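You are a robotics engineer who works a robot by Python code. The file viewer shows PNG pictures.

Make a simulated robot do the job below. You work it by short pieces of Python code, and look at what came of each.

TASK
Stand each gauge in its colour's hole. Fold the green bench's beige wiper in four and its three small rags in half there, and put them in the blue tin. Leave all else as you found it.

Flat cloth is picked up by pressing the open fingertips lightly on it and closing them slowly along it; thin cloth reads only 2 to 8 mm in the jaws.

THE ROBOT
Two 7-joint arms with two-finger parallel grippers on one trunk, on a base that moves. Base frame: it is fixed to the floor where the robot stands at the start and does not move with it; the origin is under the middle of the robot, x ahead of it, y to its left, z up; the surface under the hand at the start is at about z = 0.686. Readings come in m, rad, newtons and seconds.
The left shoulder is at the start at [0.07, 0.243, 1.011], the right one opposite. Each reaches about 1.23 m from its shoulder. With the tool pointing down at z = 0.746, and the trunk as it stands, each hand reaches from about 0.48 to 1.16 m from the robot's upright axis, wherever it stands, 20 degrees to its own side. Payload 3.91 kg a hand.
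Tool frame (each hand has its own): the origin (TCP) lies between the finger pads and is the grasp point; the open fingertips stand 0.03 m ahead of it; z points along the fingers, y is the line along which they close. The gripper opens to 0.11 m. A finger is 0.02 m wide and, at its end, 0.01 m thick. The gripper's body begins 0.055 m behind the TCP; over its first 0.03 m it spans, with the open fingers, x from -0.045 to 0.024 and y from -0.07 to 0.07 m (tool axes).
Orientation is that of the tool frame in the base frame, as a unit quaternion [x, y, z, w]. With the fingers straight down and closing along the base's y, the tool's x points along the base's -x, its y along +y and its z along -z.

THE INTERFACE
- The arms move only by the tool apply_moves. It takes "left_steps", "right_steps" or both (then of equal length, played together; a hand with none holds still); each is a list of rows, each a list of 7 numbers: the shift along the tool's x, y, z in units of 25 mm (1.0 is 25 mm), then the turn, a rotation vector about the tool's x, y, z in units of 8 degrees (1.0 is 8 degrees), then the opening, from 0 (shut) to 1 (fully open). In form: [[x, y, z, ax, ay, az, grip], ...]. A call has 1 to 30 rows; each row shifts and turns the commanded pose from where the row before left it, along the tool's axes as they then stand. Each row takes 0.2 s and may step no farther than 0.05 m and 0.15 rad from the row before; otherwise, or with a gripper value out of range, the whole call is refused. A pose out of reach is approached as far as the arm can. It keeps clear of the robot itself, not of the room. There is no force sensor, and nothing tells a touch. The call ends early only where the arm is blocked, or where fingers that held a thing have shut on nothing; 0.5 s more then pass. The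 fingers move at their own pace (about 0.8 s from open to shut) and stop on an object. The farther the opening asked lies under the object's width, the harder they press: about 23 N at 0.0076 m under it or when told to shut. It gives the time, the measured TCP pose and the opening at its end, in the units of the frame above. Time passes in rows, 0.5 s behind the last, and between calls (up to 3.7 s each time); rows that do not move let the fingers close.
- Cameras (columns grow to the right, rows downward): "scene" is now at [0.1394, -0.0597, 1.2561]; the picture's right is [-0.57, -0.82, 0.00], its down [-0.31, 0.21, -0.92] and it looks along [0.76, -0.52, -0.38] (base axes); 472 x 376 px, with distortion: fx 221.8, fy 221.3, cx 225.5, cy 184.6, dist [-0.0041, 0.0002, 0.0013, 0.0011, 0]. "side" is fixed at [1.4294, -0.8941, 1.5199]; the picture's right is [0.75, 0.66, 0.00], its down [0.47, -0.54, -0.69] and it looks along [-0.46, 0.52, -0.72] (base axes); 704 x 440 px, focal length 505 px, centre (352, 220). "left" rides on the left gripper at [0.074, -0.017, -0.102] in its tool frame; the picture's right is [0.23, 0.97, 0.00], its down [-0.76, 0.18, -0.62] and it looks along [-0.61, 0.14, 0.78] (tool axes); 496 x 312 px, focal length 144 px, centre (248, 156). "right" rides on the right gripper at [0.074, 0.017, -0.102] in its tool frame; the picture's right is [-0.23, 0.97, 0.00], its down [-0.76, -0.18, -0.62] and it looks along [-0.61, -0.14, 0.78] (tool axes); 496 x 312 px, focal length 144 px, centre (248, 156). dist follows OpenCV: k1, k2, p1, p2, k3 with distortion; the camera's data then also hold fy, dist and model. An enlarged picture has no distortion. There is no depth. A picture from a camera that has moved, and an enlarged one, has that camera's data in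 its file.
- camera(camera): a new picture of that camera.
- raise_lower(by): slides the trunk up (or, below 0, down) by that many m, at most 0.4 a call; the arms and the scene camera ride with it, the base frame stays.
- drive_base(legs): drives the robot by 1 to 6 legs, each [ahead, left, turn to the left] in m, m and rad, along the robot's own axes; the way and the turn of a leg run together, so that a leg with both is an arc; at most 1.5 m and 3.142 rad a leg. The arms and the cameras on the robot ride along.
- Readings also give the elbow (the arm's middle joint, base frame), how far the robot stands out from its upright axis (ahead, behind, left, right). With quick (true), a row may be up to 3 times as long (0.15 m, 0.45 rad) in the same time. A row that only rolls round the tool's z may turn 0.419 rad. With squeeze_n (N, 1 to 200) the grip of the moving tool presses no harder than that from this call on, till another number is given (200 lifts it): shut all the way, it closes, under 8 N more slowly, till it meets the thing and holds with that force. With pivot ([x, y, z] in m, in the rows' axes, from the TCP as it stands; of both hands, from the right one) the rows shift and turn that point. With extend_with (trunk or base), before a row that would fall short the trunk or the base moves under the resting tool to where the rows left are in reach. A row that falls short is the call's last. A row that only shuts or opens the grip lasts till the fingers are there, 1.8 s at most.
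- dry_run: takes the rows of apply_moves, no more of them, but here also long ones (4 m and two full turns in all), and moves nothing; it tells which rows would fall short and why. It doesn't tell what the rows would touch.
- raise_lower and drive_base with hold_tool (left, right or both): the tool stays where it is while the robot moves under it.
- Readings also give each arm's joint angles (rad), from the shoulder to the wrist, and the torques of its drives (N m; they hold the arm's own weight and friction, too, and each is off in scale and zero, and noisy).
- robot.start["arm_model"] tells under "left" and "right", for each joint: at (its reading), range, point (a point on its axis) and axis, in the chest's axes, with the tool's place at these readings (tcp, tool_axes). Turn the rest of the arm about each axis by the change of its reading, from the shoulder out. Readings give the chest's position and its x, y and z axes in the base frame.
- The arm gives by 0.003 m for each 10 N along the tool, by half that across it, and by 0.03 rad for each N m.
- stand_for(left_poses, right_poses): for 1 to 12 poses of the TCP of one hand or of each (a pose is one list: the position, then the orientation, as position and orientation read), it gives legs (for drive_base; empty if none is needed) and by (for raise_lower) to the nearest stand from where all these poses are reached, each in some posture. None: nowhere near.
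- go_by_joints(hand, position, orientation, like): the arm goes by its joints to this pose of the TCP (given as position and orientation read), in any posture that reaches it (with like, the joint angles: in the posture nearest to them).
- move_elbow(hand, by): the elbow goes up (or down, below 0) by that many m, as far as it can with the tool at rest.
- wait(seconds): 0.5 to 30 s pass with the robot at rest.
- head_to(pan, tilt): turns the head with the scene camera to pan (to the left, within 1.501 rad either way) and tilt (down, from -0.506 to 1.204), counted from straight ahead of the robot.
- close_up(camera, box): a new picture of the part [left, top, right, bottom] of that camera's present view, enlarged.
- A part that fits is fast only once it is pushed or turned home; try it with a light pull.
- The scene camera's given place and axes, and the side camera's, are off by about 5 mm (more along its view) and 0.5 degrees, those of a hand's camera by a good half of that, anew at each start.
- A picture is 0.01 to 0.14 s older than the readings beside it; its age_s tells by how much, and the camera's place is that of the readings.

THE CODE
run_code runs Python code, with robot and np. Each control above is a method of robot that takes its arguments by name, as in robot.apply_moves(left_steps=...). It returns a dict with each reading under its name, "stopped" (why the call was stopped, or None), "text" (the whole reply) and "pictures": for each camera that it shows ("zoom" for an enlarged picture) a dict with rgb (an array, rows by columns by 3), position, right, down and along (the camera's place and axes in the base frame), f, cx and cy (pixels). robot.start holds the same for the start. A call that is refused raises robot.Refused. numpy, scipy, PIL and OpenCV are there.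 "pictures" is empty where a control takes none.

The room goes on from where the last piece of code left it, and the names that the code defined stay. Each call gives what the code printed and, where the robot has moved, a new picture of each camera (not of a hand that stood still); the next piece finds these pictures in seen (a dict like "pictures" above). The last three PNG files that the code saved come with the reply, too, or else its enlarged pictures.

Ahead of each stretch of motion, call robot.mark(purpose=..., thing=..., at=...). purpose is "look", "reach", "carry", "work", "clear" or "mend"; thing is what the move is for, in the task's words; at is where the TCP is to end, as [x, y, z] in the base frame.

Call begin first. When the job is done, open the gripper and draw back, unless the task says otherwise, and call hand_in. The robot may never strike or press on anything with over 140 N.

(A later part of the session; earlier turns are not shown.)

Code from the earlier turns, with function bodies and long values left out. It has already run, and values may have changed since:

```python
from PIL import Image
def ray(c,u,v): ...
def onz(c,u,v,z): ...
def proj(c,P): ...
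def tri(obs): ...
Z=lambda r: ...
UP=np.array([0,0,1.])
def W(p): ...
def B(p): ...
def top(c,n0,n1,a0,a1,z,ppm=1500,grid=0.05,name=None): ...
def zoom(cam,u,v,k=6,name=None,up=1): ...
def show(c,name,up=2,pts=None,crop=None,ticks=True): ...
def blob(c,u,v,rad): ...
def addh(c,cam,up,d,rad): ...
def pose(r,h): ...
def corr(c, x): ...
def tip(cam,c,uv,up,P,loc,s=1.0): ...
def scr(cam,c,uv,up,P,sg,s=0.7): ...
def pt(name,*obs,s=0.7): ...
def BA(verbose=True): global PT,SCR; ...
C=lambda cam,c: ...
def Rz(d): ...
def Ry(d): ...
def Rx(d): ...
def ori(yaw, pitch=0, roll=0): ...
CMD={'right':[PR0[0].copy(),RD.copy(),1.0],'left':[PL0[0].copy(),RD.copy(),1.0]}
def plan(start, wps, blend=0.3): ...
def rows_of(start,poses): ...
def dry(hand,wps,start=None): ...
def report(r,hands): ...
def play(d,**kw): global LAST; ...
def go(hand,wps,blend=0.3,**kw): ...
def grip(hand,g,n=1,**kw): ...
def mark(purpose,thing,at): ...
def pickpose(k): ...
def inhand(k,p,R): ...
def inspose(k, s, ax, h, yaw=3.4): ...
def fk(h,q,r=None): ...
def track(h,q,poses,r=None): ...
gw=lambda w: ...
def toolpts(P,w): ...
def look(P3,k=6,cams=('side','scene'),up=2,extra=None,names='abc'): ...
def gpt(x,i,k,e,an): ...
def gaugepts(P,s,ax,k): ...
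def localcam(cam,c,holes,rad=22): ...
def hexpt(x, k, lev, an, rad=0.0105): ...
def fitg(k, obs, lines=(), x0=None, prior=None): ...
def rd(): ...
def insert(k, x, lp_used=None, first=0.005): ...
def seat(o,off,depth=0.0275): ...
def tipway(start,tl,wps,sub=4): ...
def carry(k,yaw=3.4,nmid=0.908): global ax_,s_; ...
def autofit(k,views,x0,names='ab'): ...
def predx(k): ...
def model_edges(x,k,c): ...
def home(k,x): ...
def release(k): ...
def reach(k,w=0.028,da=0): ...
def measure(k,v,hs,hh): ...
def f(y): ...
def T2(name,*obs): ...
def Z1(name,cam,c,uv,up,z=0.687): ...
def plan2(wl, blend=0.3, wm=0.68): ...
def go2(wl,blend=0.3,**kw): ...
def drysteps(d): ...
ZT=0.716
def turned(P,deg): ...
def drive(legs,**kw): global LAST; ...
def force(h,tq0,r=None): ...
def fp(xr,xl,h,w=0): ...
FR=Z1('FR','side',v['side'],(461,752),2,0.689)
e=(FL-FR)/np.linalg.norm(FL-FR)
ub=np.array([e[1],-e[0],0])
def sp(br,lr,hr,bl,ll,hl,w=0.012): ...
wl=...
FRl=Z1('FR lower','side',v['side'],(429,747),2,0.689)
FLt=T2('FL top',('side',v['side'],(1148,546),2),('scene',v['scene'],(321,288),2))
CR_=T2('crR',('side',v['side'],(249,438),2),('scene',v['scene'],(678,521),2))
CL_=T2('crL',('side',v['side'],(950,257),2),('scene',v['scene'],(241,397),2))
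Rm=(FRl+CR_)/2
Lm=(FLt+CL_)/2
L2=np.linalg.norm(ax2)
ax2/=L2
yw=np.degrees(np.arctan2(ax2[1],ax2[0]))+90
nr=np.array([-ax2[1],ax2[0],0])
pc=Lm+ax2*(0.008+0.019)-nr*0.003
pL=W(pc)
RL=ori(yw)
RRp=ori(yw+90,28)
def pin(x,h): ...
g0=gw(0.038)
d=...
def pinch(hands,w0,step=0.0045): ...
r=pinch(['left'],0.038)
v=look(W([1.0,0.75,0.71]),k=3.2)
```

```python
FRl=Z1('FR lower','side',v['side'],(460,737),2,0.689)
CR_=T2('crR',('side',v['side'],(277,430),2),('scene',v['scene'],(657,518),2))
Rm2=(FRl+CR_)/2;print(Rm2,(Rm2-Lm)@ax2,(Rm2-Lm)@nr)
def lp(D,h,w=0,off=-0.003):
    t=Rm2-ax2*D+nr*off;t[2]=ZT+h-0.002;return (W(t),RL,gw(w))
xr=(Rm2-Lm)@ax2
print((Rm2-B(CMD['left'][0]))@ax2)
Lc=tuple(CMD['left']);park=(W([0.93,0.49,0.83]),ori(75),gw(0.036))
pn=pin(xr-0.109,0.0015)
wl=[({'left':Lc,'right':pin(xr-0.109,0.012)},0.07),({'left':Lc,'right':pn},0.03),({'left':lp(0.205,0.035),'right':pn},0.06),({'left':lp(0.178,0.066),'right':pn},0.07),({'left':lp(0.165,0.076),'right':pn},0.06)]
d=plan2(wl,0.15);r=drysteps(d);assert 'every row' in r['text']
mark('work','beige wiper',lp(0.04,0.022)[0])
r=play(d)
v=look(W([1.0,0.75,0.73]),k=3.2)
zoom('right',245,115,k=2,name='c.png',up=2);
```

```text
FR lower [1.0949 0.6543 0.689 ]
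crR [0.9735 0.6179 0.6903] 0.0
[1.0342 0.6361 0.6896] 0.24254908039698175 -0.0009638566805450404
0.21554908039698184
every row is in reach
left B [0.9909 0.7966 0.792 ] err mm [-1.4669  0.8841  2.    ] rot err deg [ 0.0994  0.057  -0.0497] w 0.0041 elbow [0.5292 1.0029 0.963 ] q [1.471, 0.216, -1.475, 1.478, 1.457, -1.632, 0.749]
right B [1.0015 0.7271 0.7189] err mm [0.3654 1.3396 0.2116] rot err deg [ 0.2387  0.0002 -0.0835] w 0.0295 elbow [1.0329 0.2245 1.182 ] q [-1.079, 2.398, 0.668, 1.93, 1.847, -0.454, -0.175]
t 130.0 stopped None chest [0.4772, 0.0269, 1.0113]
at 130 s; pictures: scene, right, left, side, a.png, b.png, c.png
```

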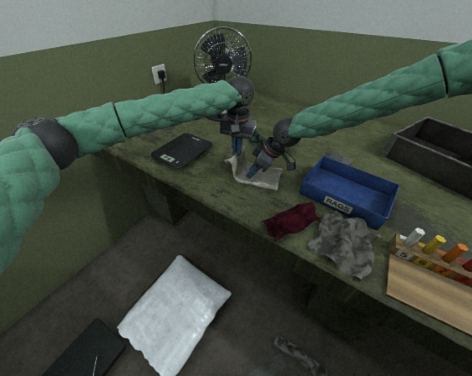

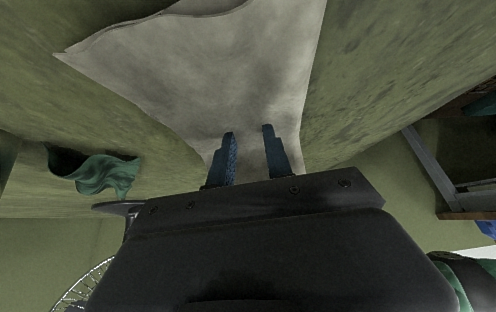

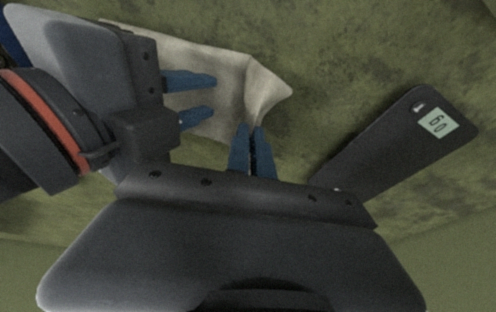

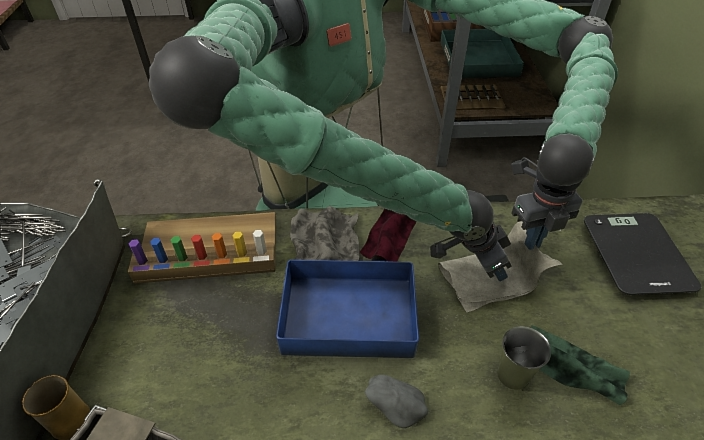

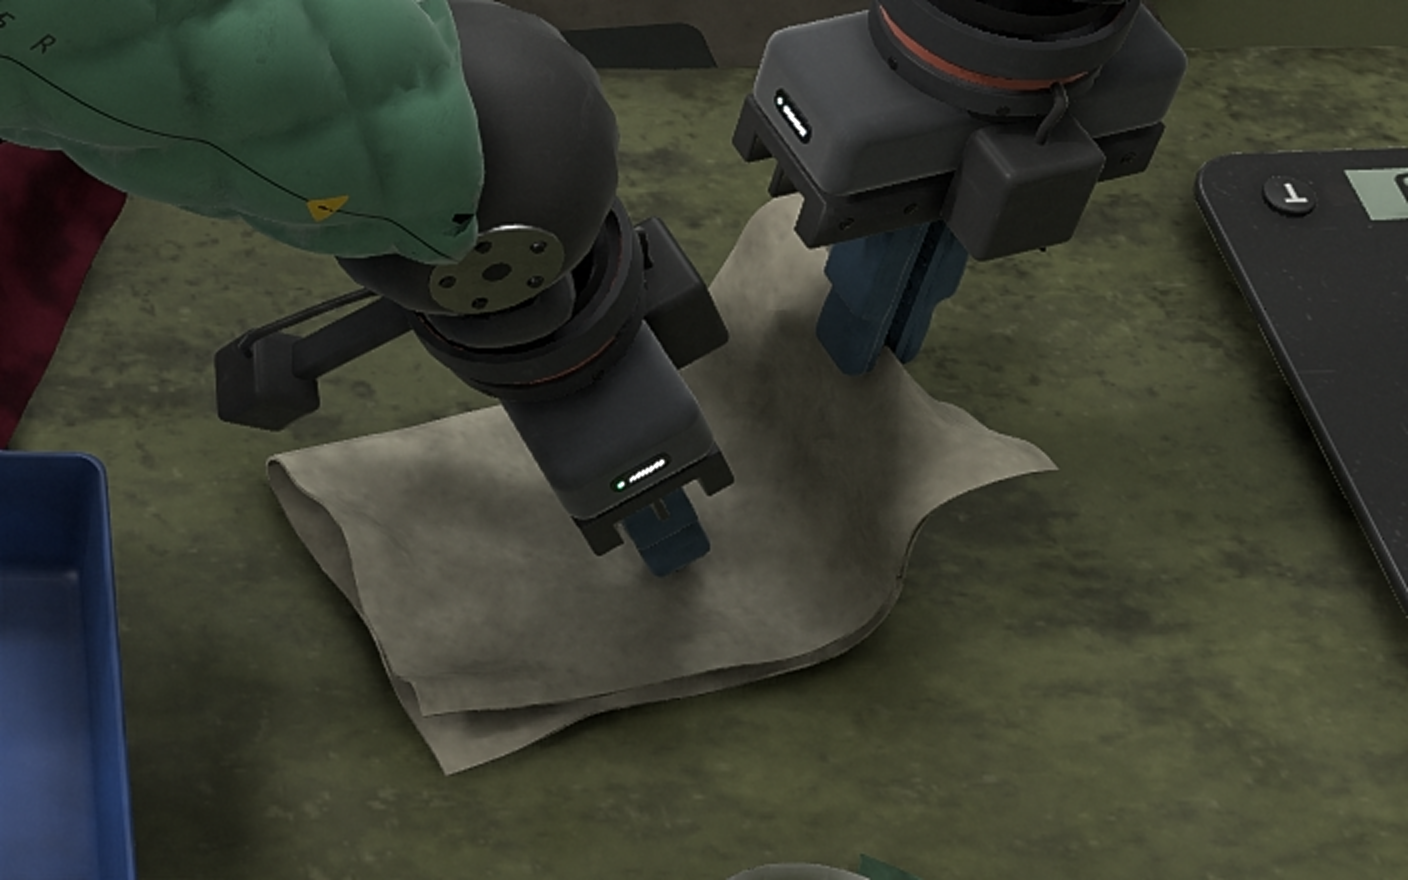

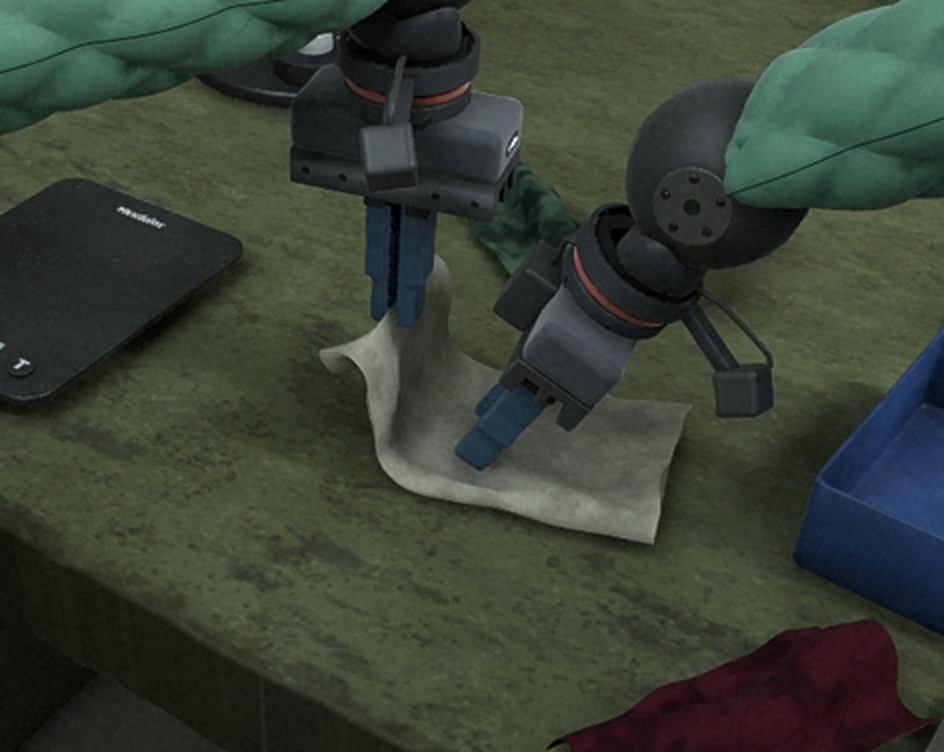

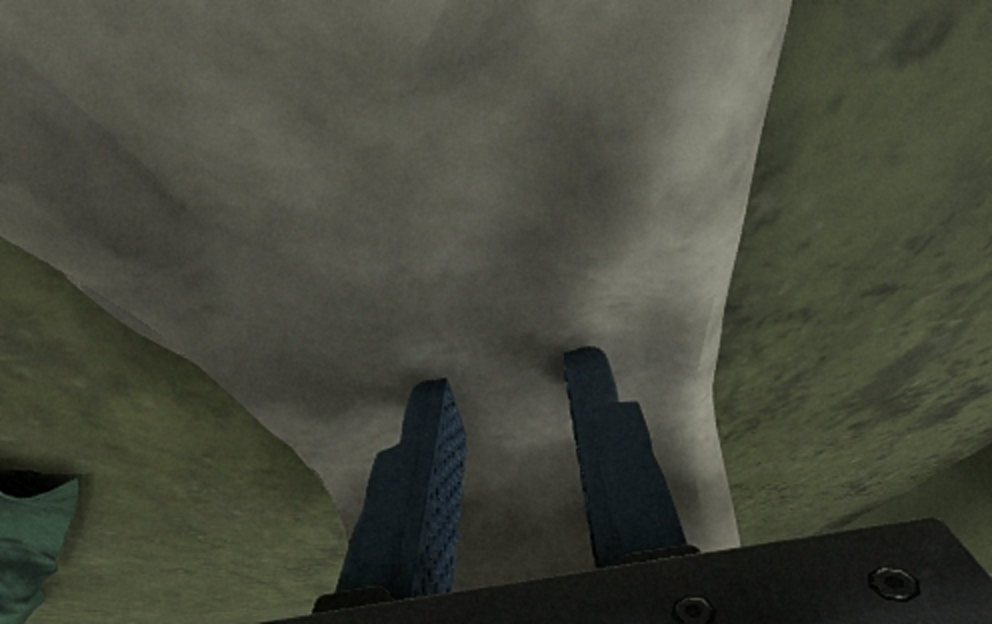

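```python
Lc=tuple(CMD['left'])
up1=pin(xr-0.095,0.03);up2=pin(xr-0.02,0.085)
wl=[({'left':Lc,'right':up1},0.1),({'left':lp(0.14,0.087),'right':up2},0.16),({'left':lp(0.10,0.084),'right':(W([0.99,0.53,0.825]),ori(90,12),gw(0.036))},0.18),({'left':lp(0.068,0.062),'right':park},0.15),({'left':lp(0.055,0.045),'right':park},0.06)]
d=plan2(wl,0.3);r=drysteps(d);assert 'every row' in r['text']
r=play(d)
v=look(W([1.02,0.70,0.71]),k=4)
zoom('left',265,120,k=2,name='c.png',up=2);
```

```text
every row is in reach
left B [1.0169 0.6898 0.7605] err mm [-1.4251  0.9511  1.5   ] rot err deg [ 0.1564 -0.0424 -0.0497] w 0.0041 elbow [0.5824 0.9501 0.943 ] q [1.44, 0.077, -1.503, 1.457, 1.424, -1.609, 0.866]
right B [0.9303 0.4909 0.83  ] err mm [0.3289 0.9213 0.    ] rot err deg [ 0.3557 -0.0696 -0.0379] w 0.0344 elbow [0.953  0.0612 1.289 ] q [-0.545, 2.241, 0.37, 2.332, 1.819, -0.991, 0.433]
t 132.9 stopped None chest [0.4757, 0.0257, 1.0098]
at 133 s; pictures: scene, right, left, side, a.png, b.png, c.png
```

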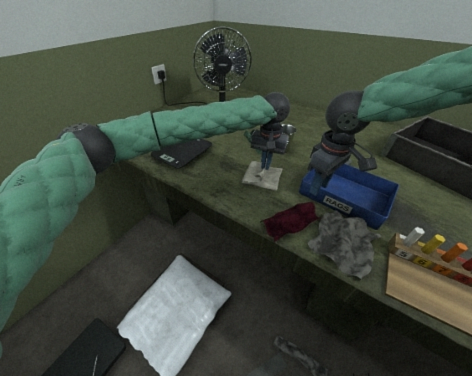

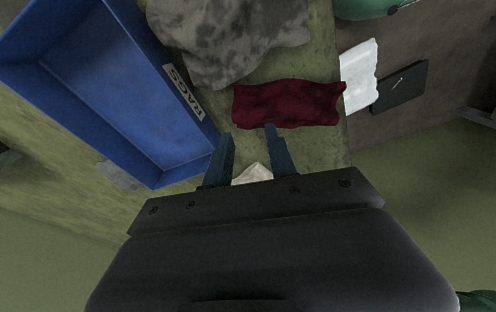

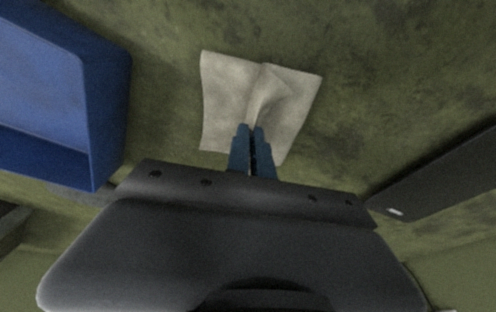

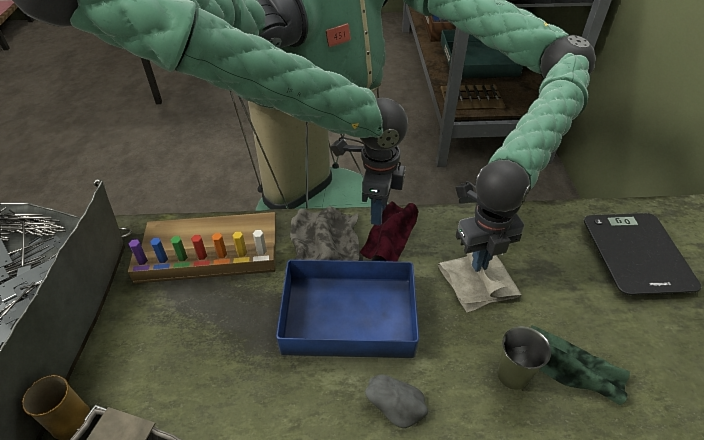

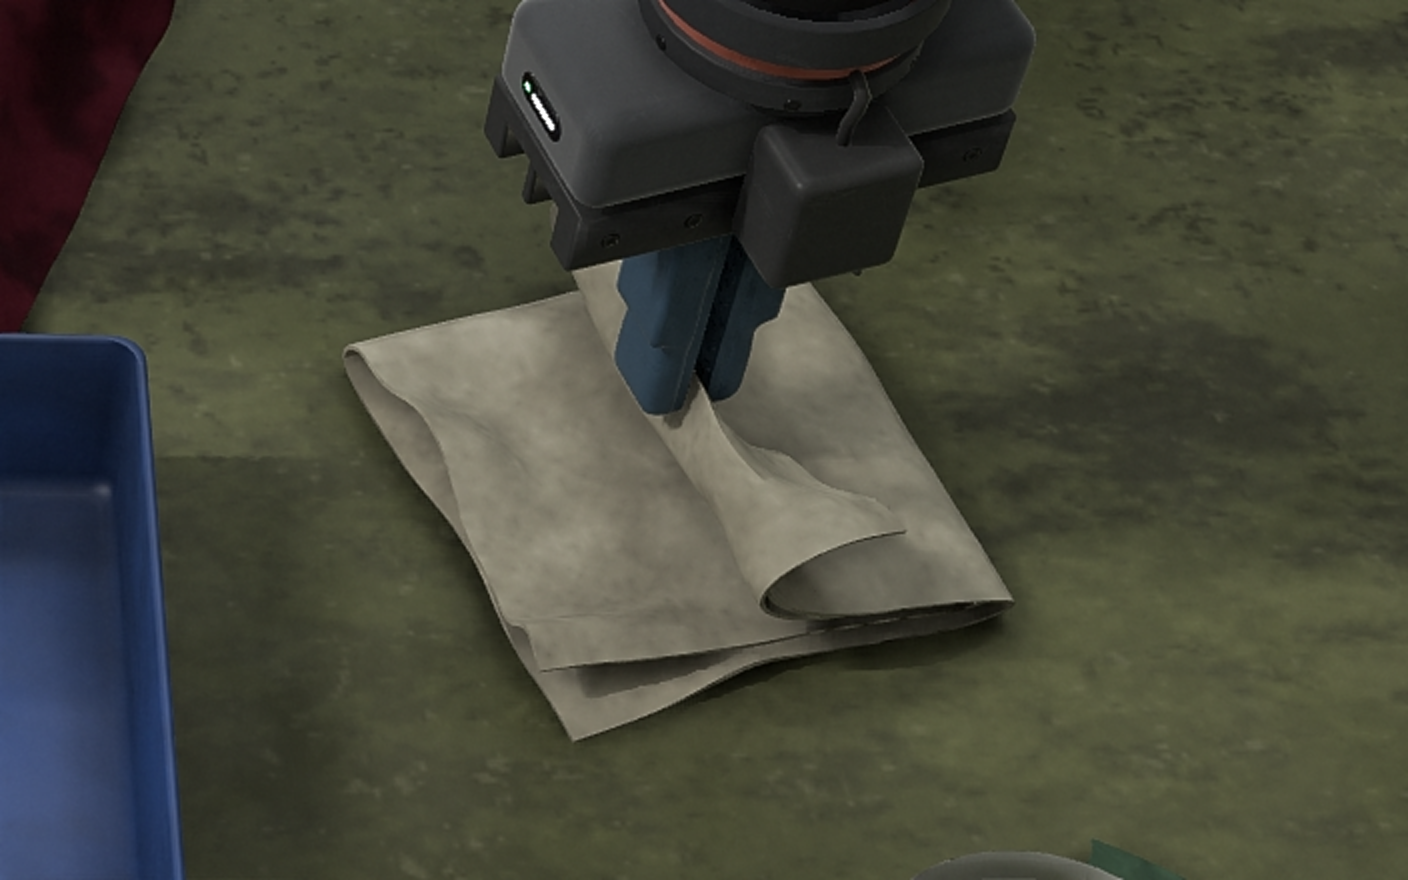

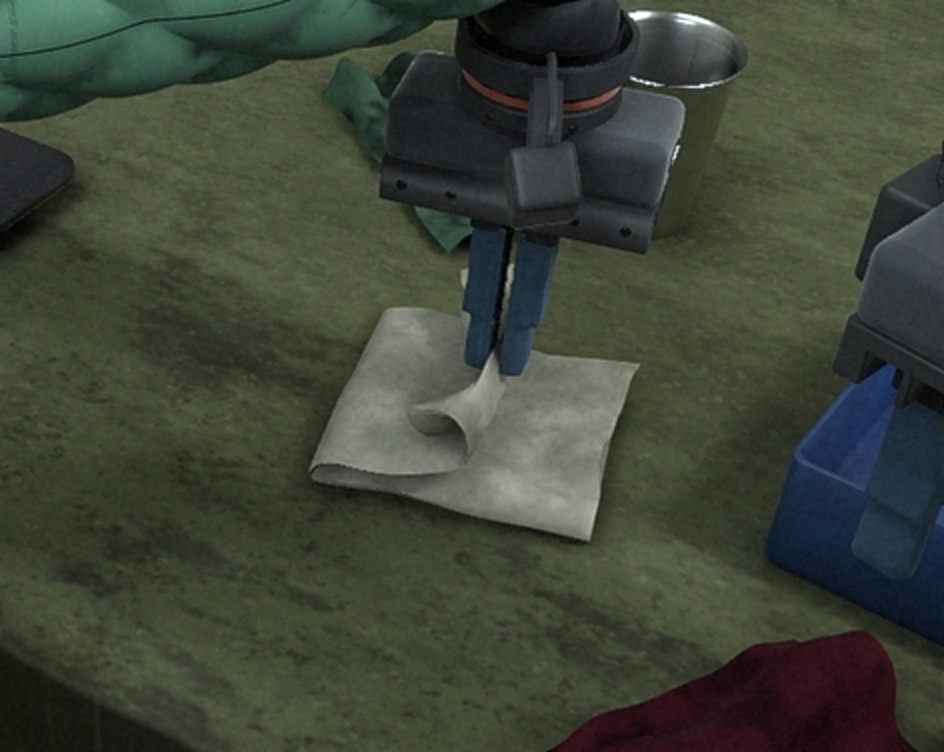

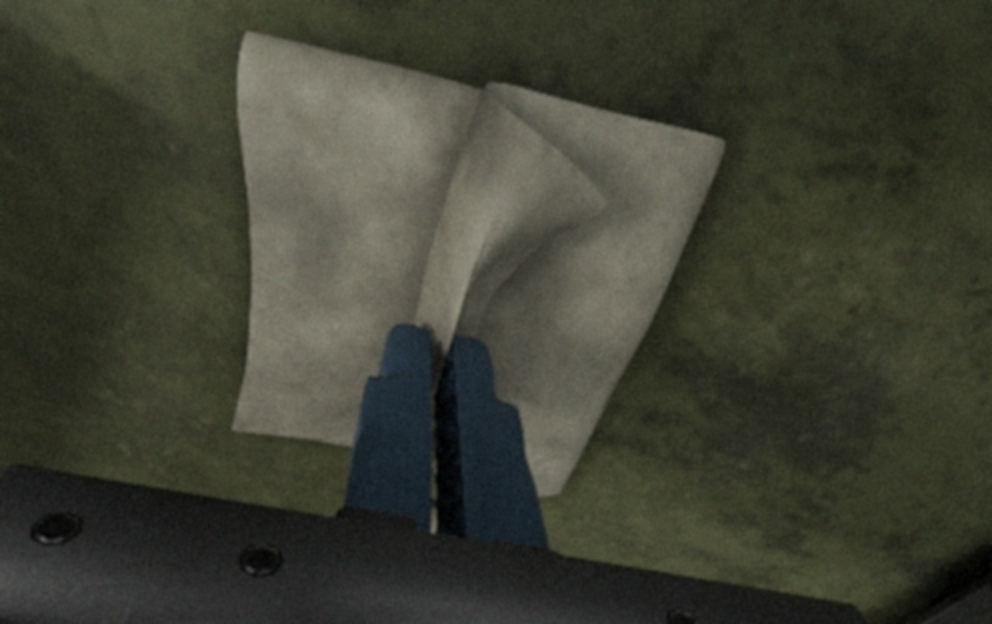

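```python
FRl=Z1('FR lower','side',v['side'],(575,741),2,0.689)
CR_=T2('crR',('side',v['side'],(345,353),2),('scene',v['scene'],(590,540),2))
K2f=T2('fold2 far',('side',v['side'],(1012,603),2),('scene',v['scene'],(385,311),2))
K2n=Z1('fold2 near','scene',v['scene'],(310,472),2,0.695)
Rm2=(FRl+CR_)/2
print('lower length',(FRl-K2f)@ax2,(CR_-K2n)@ax2,'D',(Rm2-B(CMD['left'][0]))@ax2)
r=go2([({'left':lp(0.045,0.033)},0.05),({'left':lp(0.040,0.022)},0.04)],0.2)
mark('clear','beige wiper',lp(0.045,0.08)[0])
r=play({'left':[lp(0.040,0.022,0.04)]})
r=go2([({'left':lp(0.036,0.05,0.04)},0.06),({'left':lp(0.045,0.085,0.04)},0.1)],0.2)
v=look(W([1.02,0.70,0.71]),k=4)
zoom('left',255,110,k=2.5,name='c.png',up=2);
```

```text
FR lower [1.095  0.6546 0.689 ]
crR [0.9734 0.6178 0.6911] 0.3
fold2 far [1.0624 0.7711 0.6931] 0.2
fold2 near [0.9374 0.737  0.695 ]
lower length 0.12088798243845167 0.12430351610612803 D 0.05492234128042033
left B [1.02   0.6749 0.7375] err mm [-1.7965  0.5827  1.5   ] rot err deg [ 0.1564 -0.0424 -0.0497] w 0.0041 elbow [0.5883 0.9403 0.929 ] q [1.417, 0.056, -1.517, 1.445, 1.401, -1.592, 0.878]
t 134.1 stopped None chest [0.4757, 0.0257, 1.0098]
left B [1.0207 0.6757 0.738 ] err mm [-1.1738  1.3715  2.    ] rot err deg [ 0.0994  0.057  -0.0497] w 0.0401 elbow [0.589  0.9396 0.929 ] q [1.417, 0.056, -1.515, 1.443, 1.403, -1.592, 0.874]
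t 134.9 stopped None chest [0.4756, 0.0258, 1.0098]
left B [1.019  0.6804 0.8013] err mm [-1.6316  1.1515  2.3   ] rot err deg [ 0.0994  0.057  -0.0497] w 0.0401 elbow [0.5896 0.9459 0.962 ] q [1.473, 0.063, -1.47, 1.459, 1.454, -1.649, 0.88]
t 136.7 stopped None chest [0.4755, 0.0257, 1.0104]
at 137 s; pictures: scene, left, side, a.png, b.png, c.png
```

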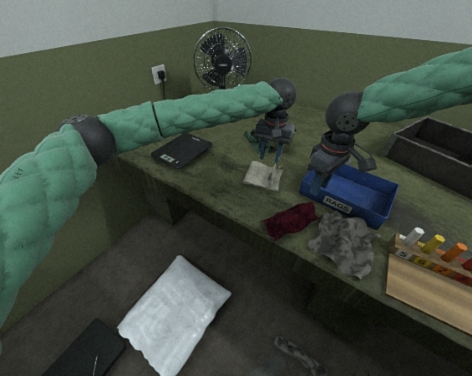

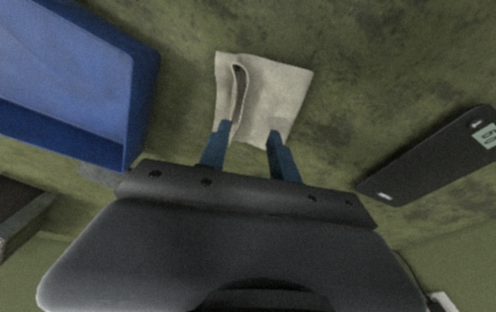

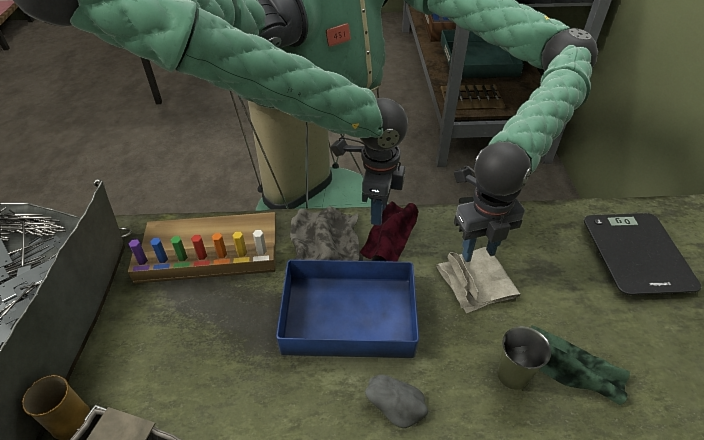

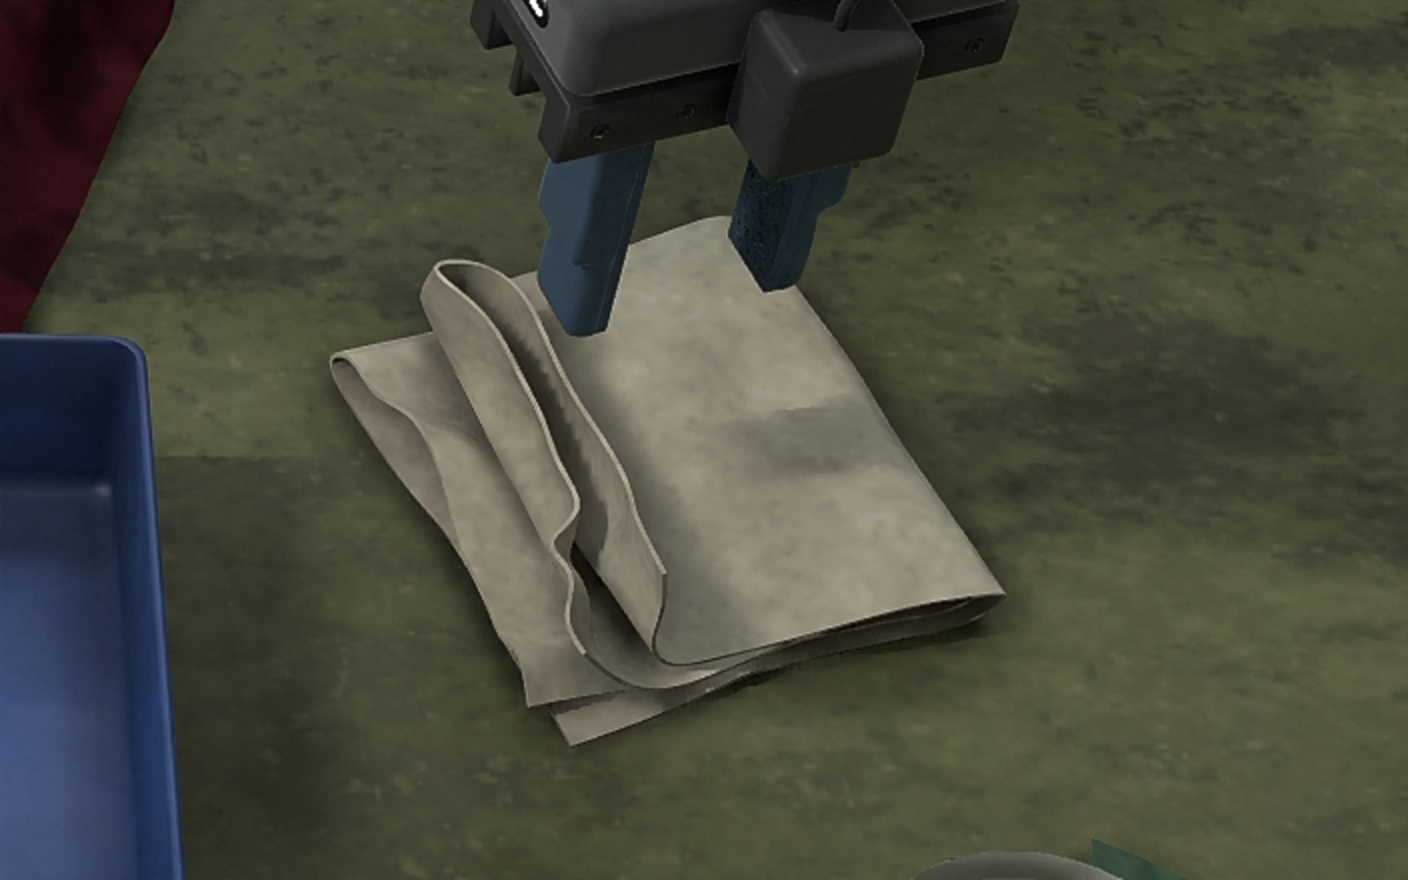

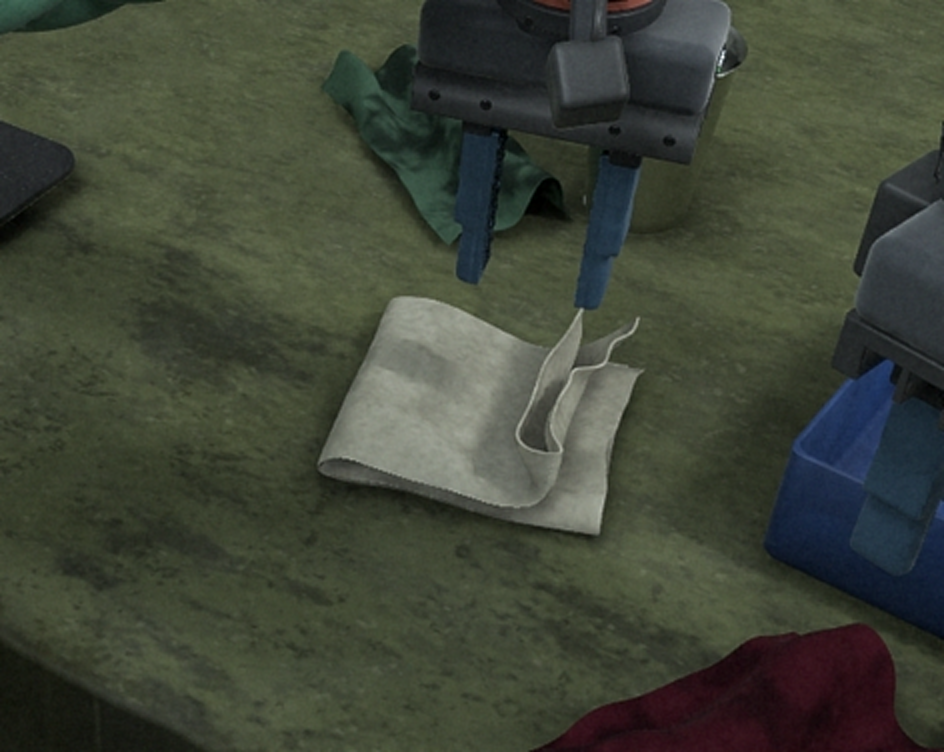

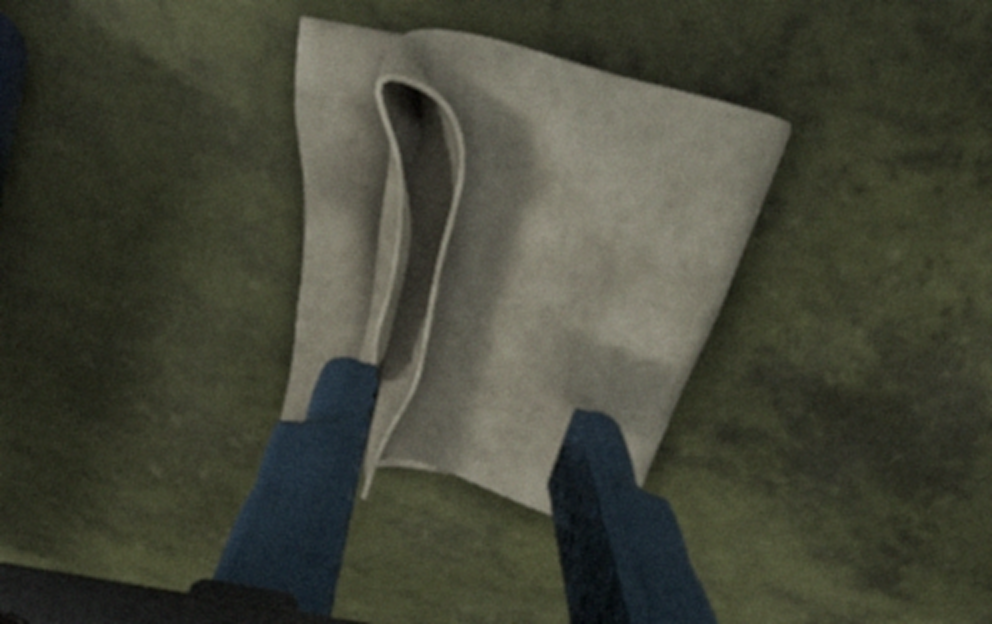

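```python
FRl=Z1('FR lower','side',v['side'],(572,745),2,0.689)
CR_=T2('crR',('side',v['side'],(332,362),2),('scene',v['scene'],(599,534),2))
Rm2=(FRl+CR_)/2
for nm,P in dict(near=T2('n',('side',v['side'],(440,262),2),('scene',v['scene'],(556,452),2)),f1=T2('f1',('side',v['side'],(664,573),2),('scene',v['scene'],(582,308),2)),f2=T2('f2',('side',v['side'],(583,653),2),('scene',v['scene'],(639,318),2)),
   base=Z1('b','side',v['side'],(662,660),2,0.697),basen=Z1('bn','scene',v['scene'],(535,503),2,0.698),k2=T2('k',('side',v['side'],(1004,596),2),('scene',v['scene'],(395,298),2))).items():
    print(nm,'D',((Rm2-P)@ax2).round(4),'lat',((P-Rm2)@nr).round(4),'h',(P[2]-.686).round(4))
```

```text
FR lower [1.0961 0.6536 0.689 ]
crR [0.9757 0.6142 0.6904] 0.1
n [0.973  0.6387 0.7267] 0.3
f1 [1.0726 0.6747 0.726 ] 0.1
f2 [1.09   0.6526 0.7191] 0.0
b [1.0779 0.6784 0.697 ]
bn [0.9696 0.6427 0.698 ]
k [1.0638 0.7669 0.698 ] 0.3
near D 0.0195 lat -0.06 h 0.0407
f1 D 0.0309 lat 0.0453 h 0.04
f2 D 0.0054 lat 0.0569 h 0.0331
base D 0.0333 lat 0.0513 h 0.011
basen D 0.0242 lat -0.0624 h 0.012
k2 D 0.1227 lat 0.0585 h 0.012
at 137 s; pictures: none, as the robot has not moved
```

```python
RL=ori(yw-90)
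wl=[({'left':lp(0.066,0.055,0.062,-0.004)},0.1),({'left':lp(0.060,0.030,0.062,-0.004)},0.07),({'left':lp(0.036,0.027,0.062,-0.004)},0.05),({'left':lp(0.022,0.017,0.062,-0.004)},0.04),({'left':lp(0.018,0.0055,0.062,-0.004)},0.03)]
d=plan2(wl,0.2);r=drysteps(d);assert 'every row' in r['text']
mark('work','beige wiper',wl[-1][0]['left'][0])
r=play(d)
mark('clear','beige wiper',lp(0.06,0.1)[0])
r=go2([({'left':lp(0.018,0.03,0.062,-0.004)},0.08),({'left':lp(0.09,0.11,0.05,0.0)},0.15)],0.2)
v=look(W([1.02,0.70,0.71]),k=4.5)
```

```text
every row is in reach
left B [1.0263 0.6513 0.7223] err mm [-1.5073  0.8244  2.8   ] rot err deg [ 0.2511  0.0506 -0.1533] w 0.0612 elbow [0.6026 0.9264 0.938 ] q [1.436, 0.021, -1.574, 1.426, 1.428, -1.543, -0.67]
t 141.1 stopped None chest [0.4754, 0.0256, 1.0108]
left B [1.0132 0.7223 0.8259] err mm [-1.4659  0.9003  1.9   ] rot err deg [-0.03   -0.1106 -0.1533] w 0.0502 elbow [0.5708 0.9682 0.995 ] q [1.534, 0.117, -1.499, 1.459, 1.517, -1.627, -0.738]
t 142.7 stopped None chest [0.4757, 0.0263, 1.0114]
at 143 s; pictures: scene, left, side, a.png, b.png
```

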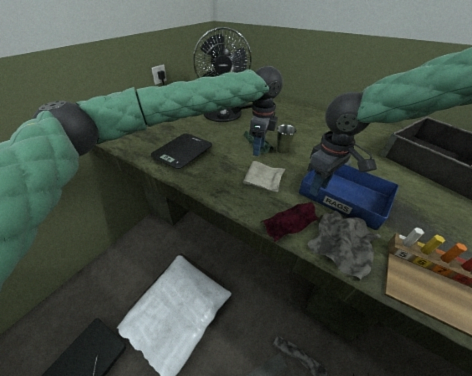

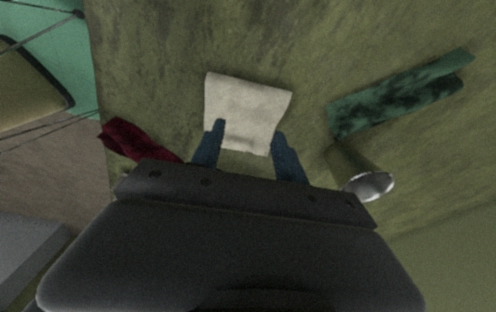

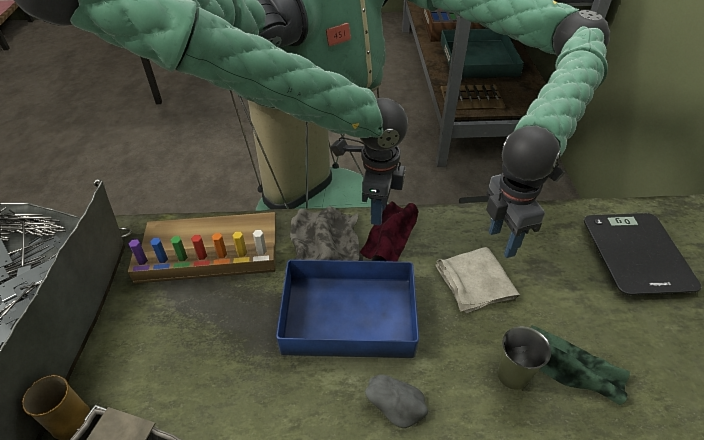

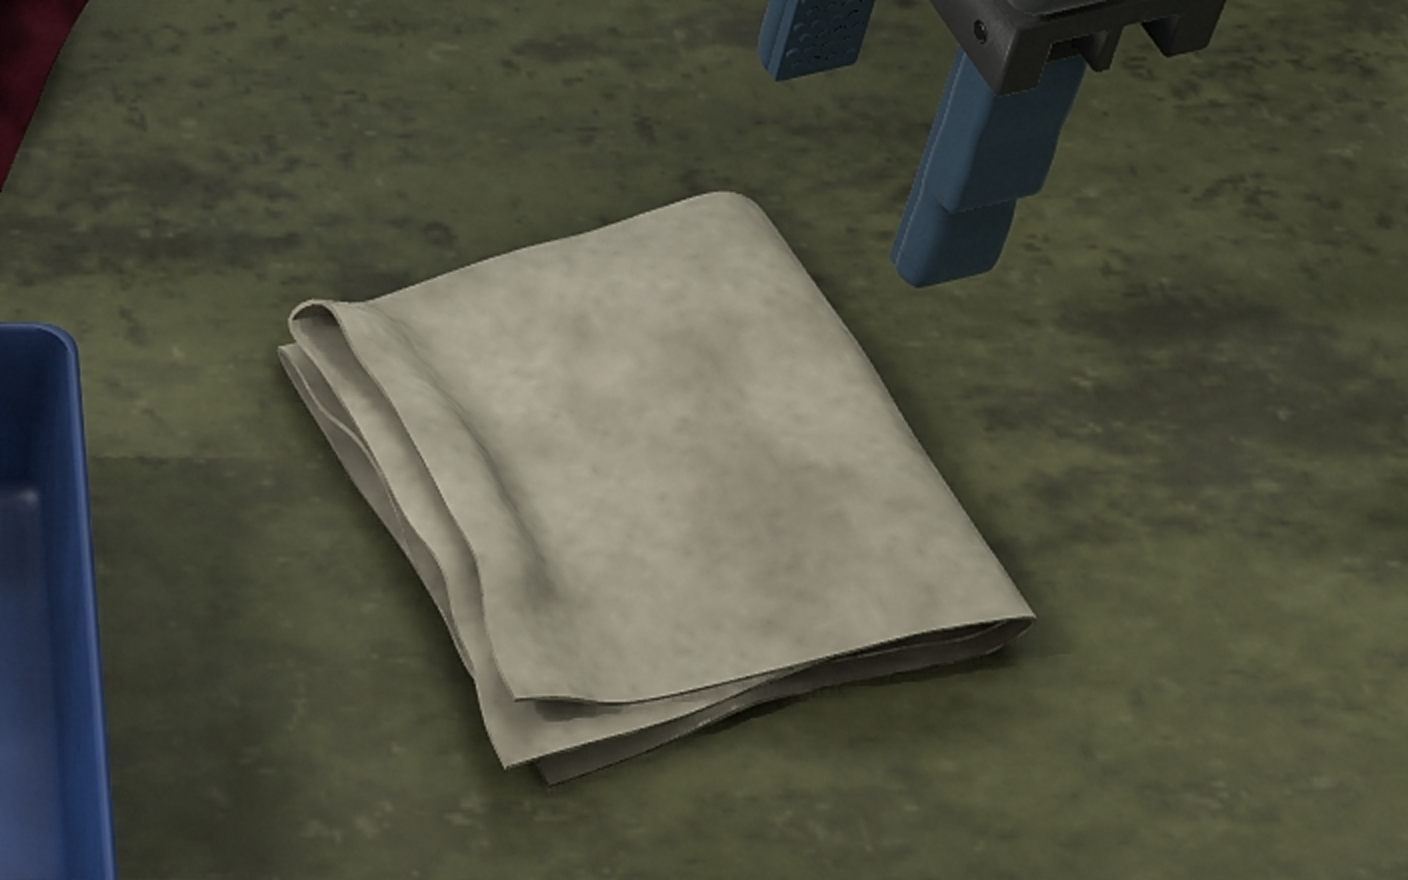

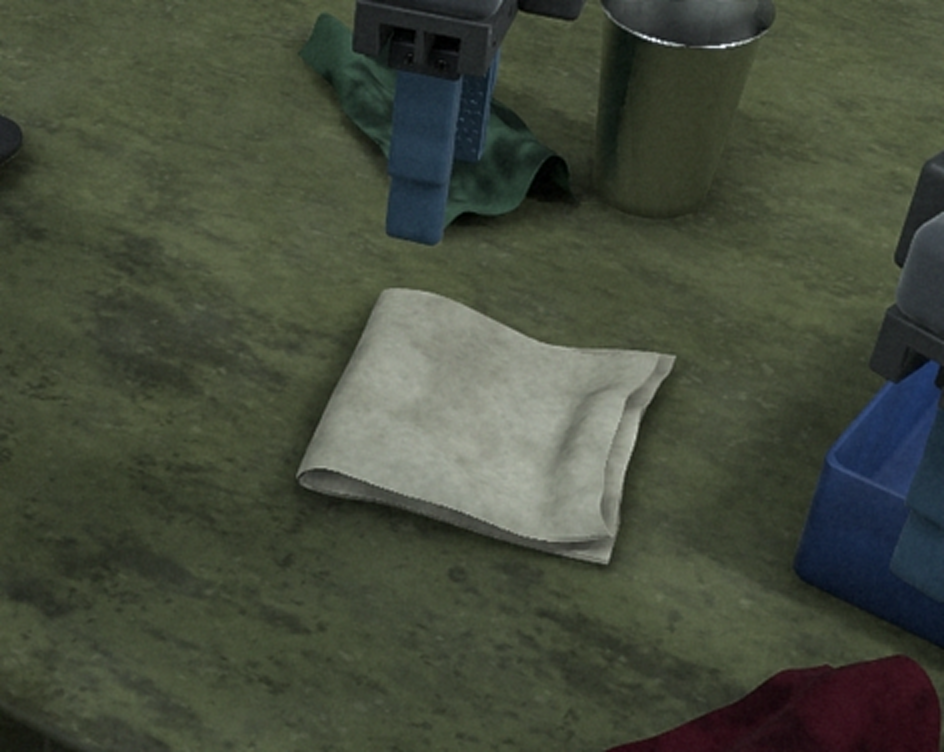

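```python
hR=zoom('scene',292,220,k=6,name='a.png',up=3)
gR=zoom('right',288,105,k=3.3,name='b.png',up=2)
sR=zoom('side',390,234,k=6)
t1=top(C('scene',hR),0.77,1.0,0.42,0.64,0.70,ppm=3000,grid=0.02);t2=top(C('right',gR),0.77,1.0,0.42,0.64,0.70,ppm=3000,grid=0.02)
Image.fromarray(np.clip(np.hstack([t1,t2]).astype(float)*1.7,0,255).astype(np.uint8)).save('c.png')
```

```text
at 143 s; pictures: a.png, b.png, c.png
```

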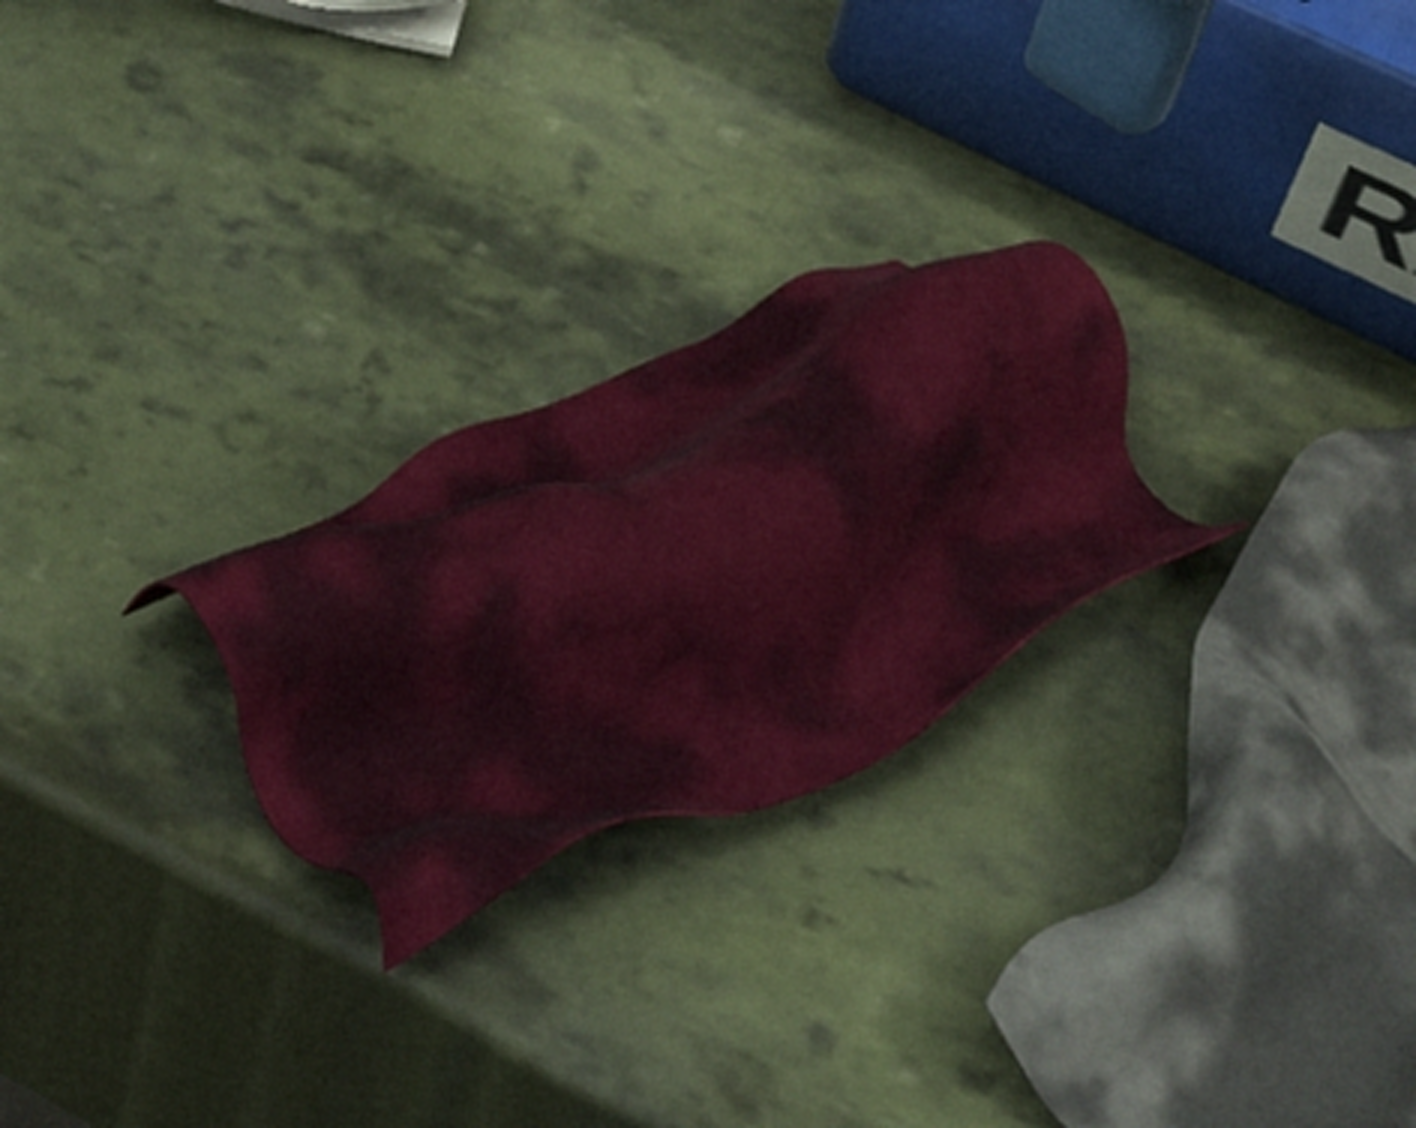

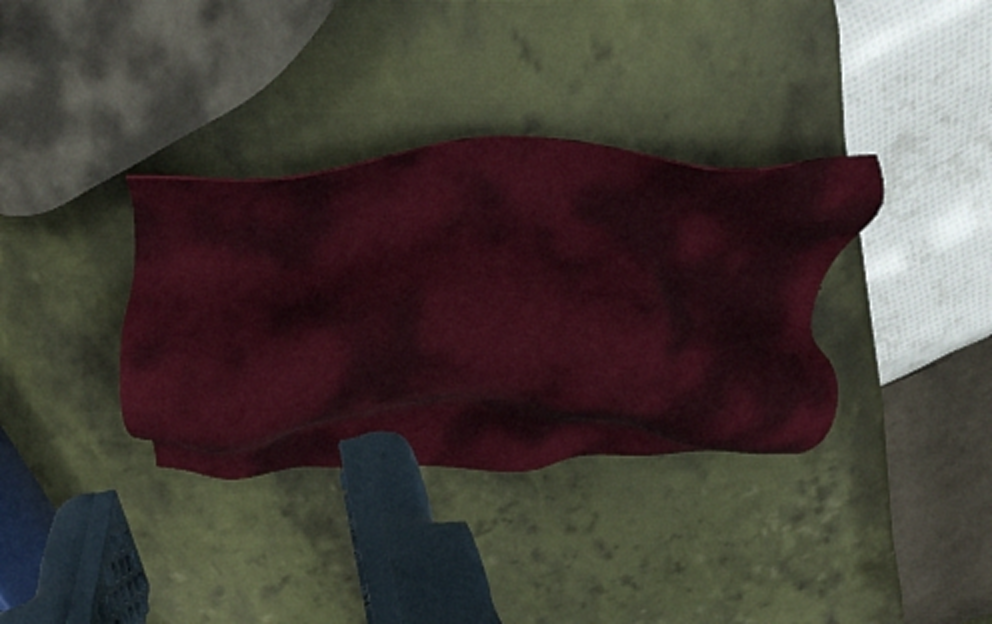

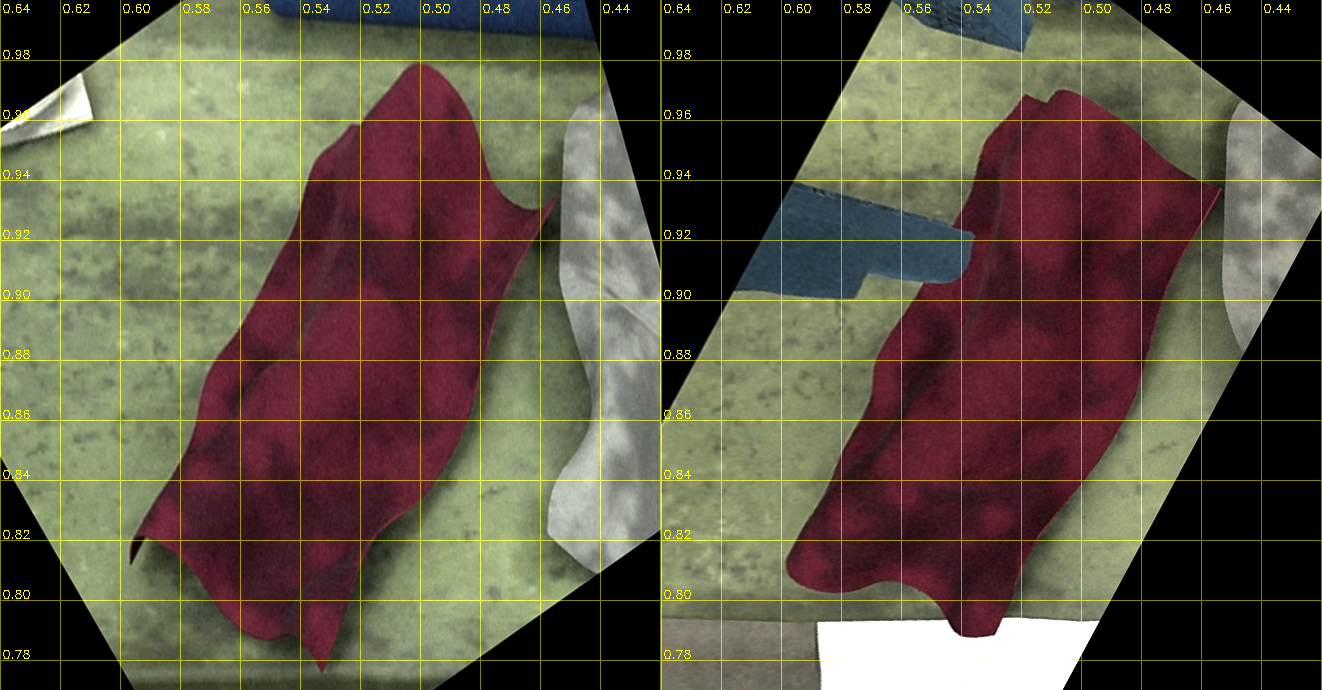

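```python
def hp_(hand,n,a,h,yaw,w,pitch=0):
    R=ori(yaw,pitch);t=W([n,a,0.686+h+0.01*abs(np.sin(np.radians(pitch)))-(0.002 if hand=='left' else 0.0002)])
    return (t-0.03*R[:,2],R,gw(w))
Lp=lambda *a,**k:hp_('left',*a,**k);Rp=lambda *a,**k:hp_('right',*a,**k)
park=Rp(1.0,0.34,0.12,64,0.028)
wl=[({'left':Lp(0.95,0.56,0.075,-35,0.014),'right':park},0.18),({'left':Lp(0.936,0.503,0.042,-26,0.006),'right':park},0.12),({'left':Lp(0.936,0.503,0.0032,-26,0.006),'right':park},0.05)]
d=plan2(wl,0.25)
d['left']+=[Lp(0.936,0.503,0.0032,-26,w) for w in(0.022,0.038,0.054,0.07)]
d['right']+=[park]*4
r=drysteps(d);assert 'every row' in r['text']
mark('work','red rag (smooth)',d['left'][-1][0])
r=play(d)
v=look(W([0.89,0.525,0.70]),k=5)
zoom('left',245,90,k=1.8,name='c.png',up=2);
```

```text
every row is in reach
left B [0.9339 0.5043 0.7189] err mm [-2.0853  1.2795  1.7   ] rot err deg [-0.0199  0.1129 -0.1811] w 0.0695 elbow [0.6201 0.8998 0.92  ] q [1.401, -0.038, -1.593, 1.689, 1.393, -1.573, 0.529]
right B [0.9999 0.3408 0.8354] err mm [-0.1481  0.7909 -0.4   ] rot err deg [ 0.2534 -0.0376 -0.1679] w 0.0293 elbow [ 0.8882 -0.1196  1.205 ] q [-0.012, 1.948, -0.147, 2.318, 1.744, -1.197, 0.319]
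t 156.5 stopped None chest [0.4739, 0.0244, 1.0108]
at 157 s; pictures: scene, right, left, side, a.png, b.png, c.png
```

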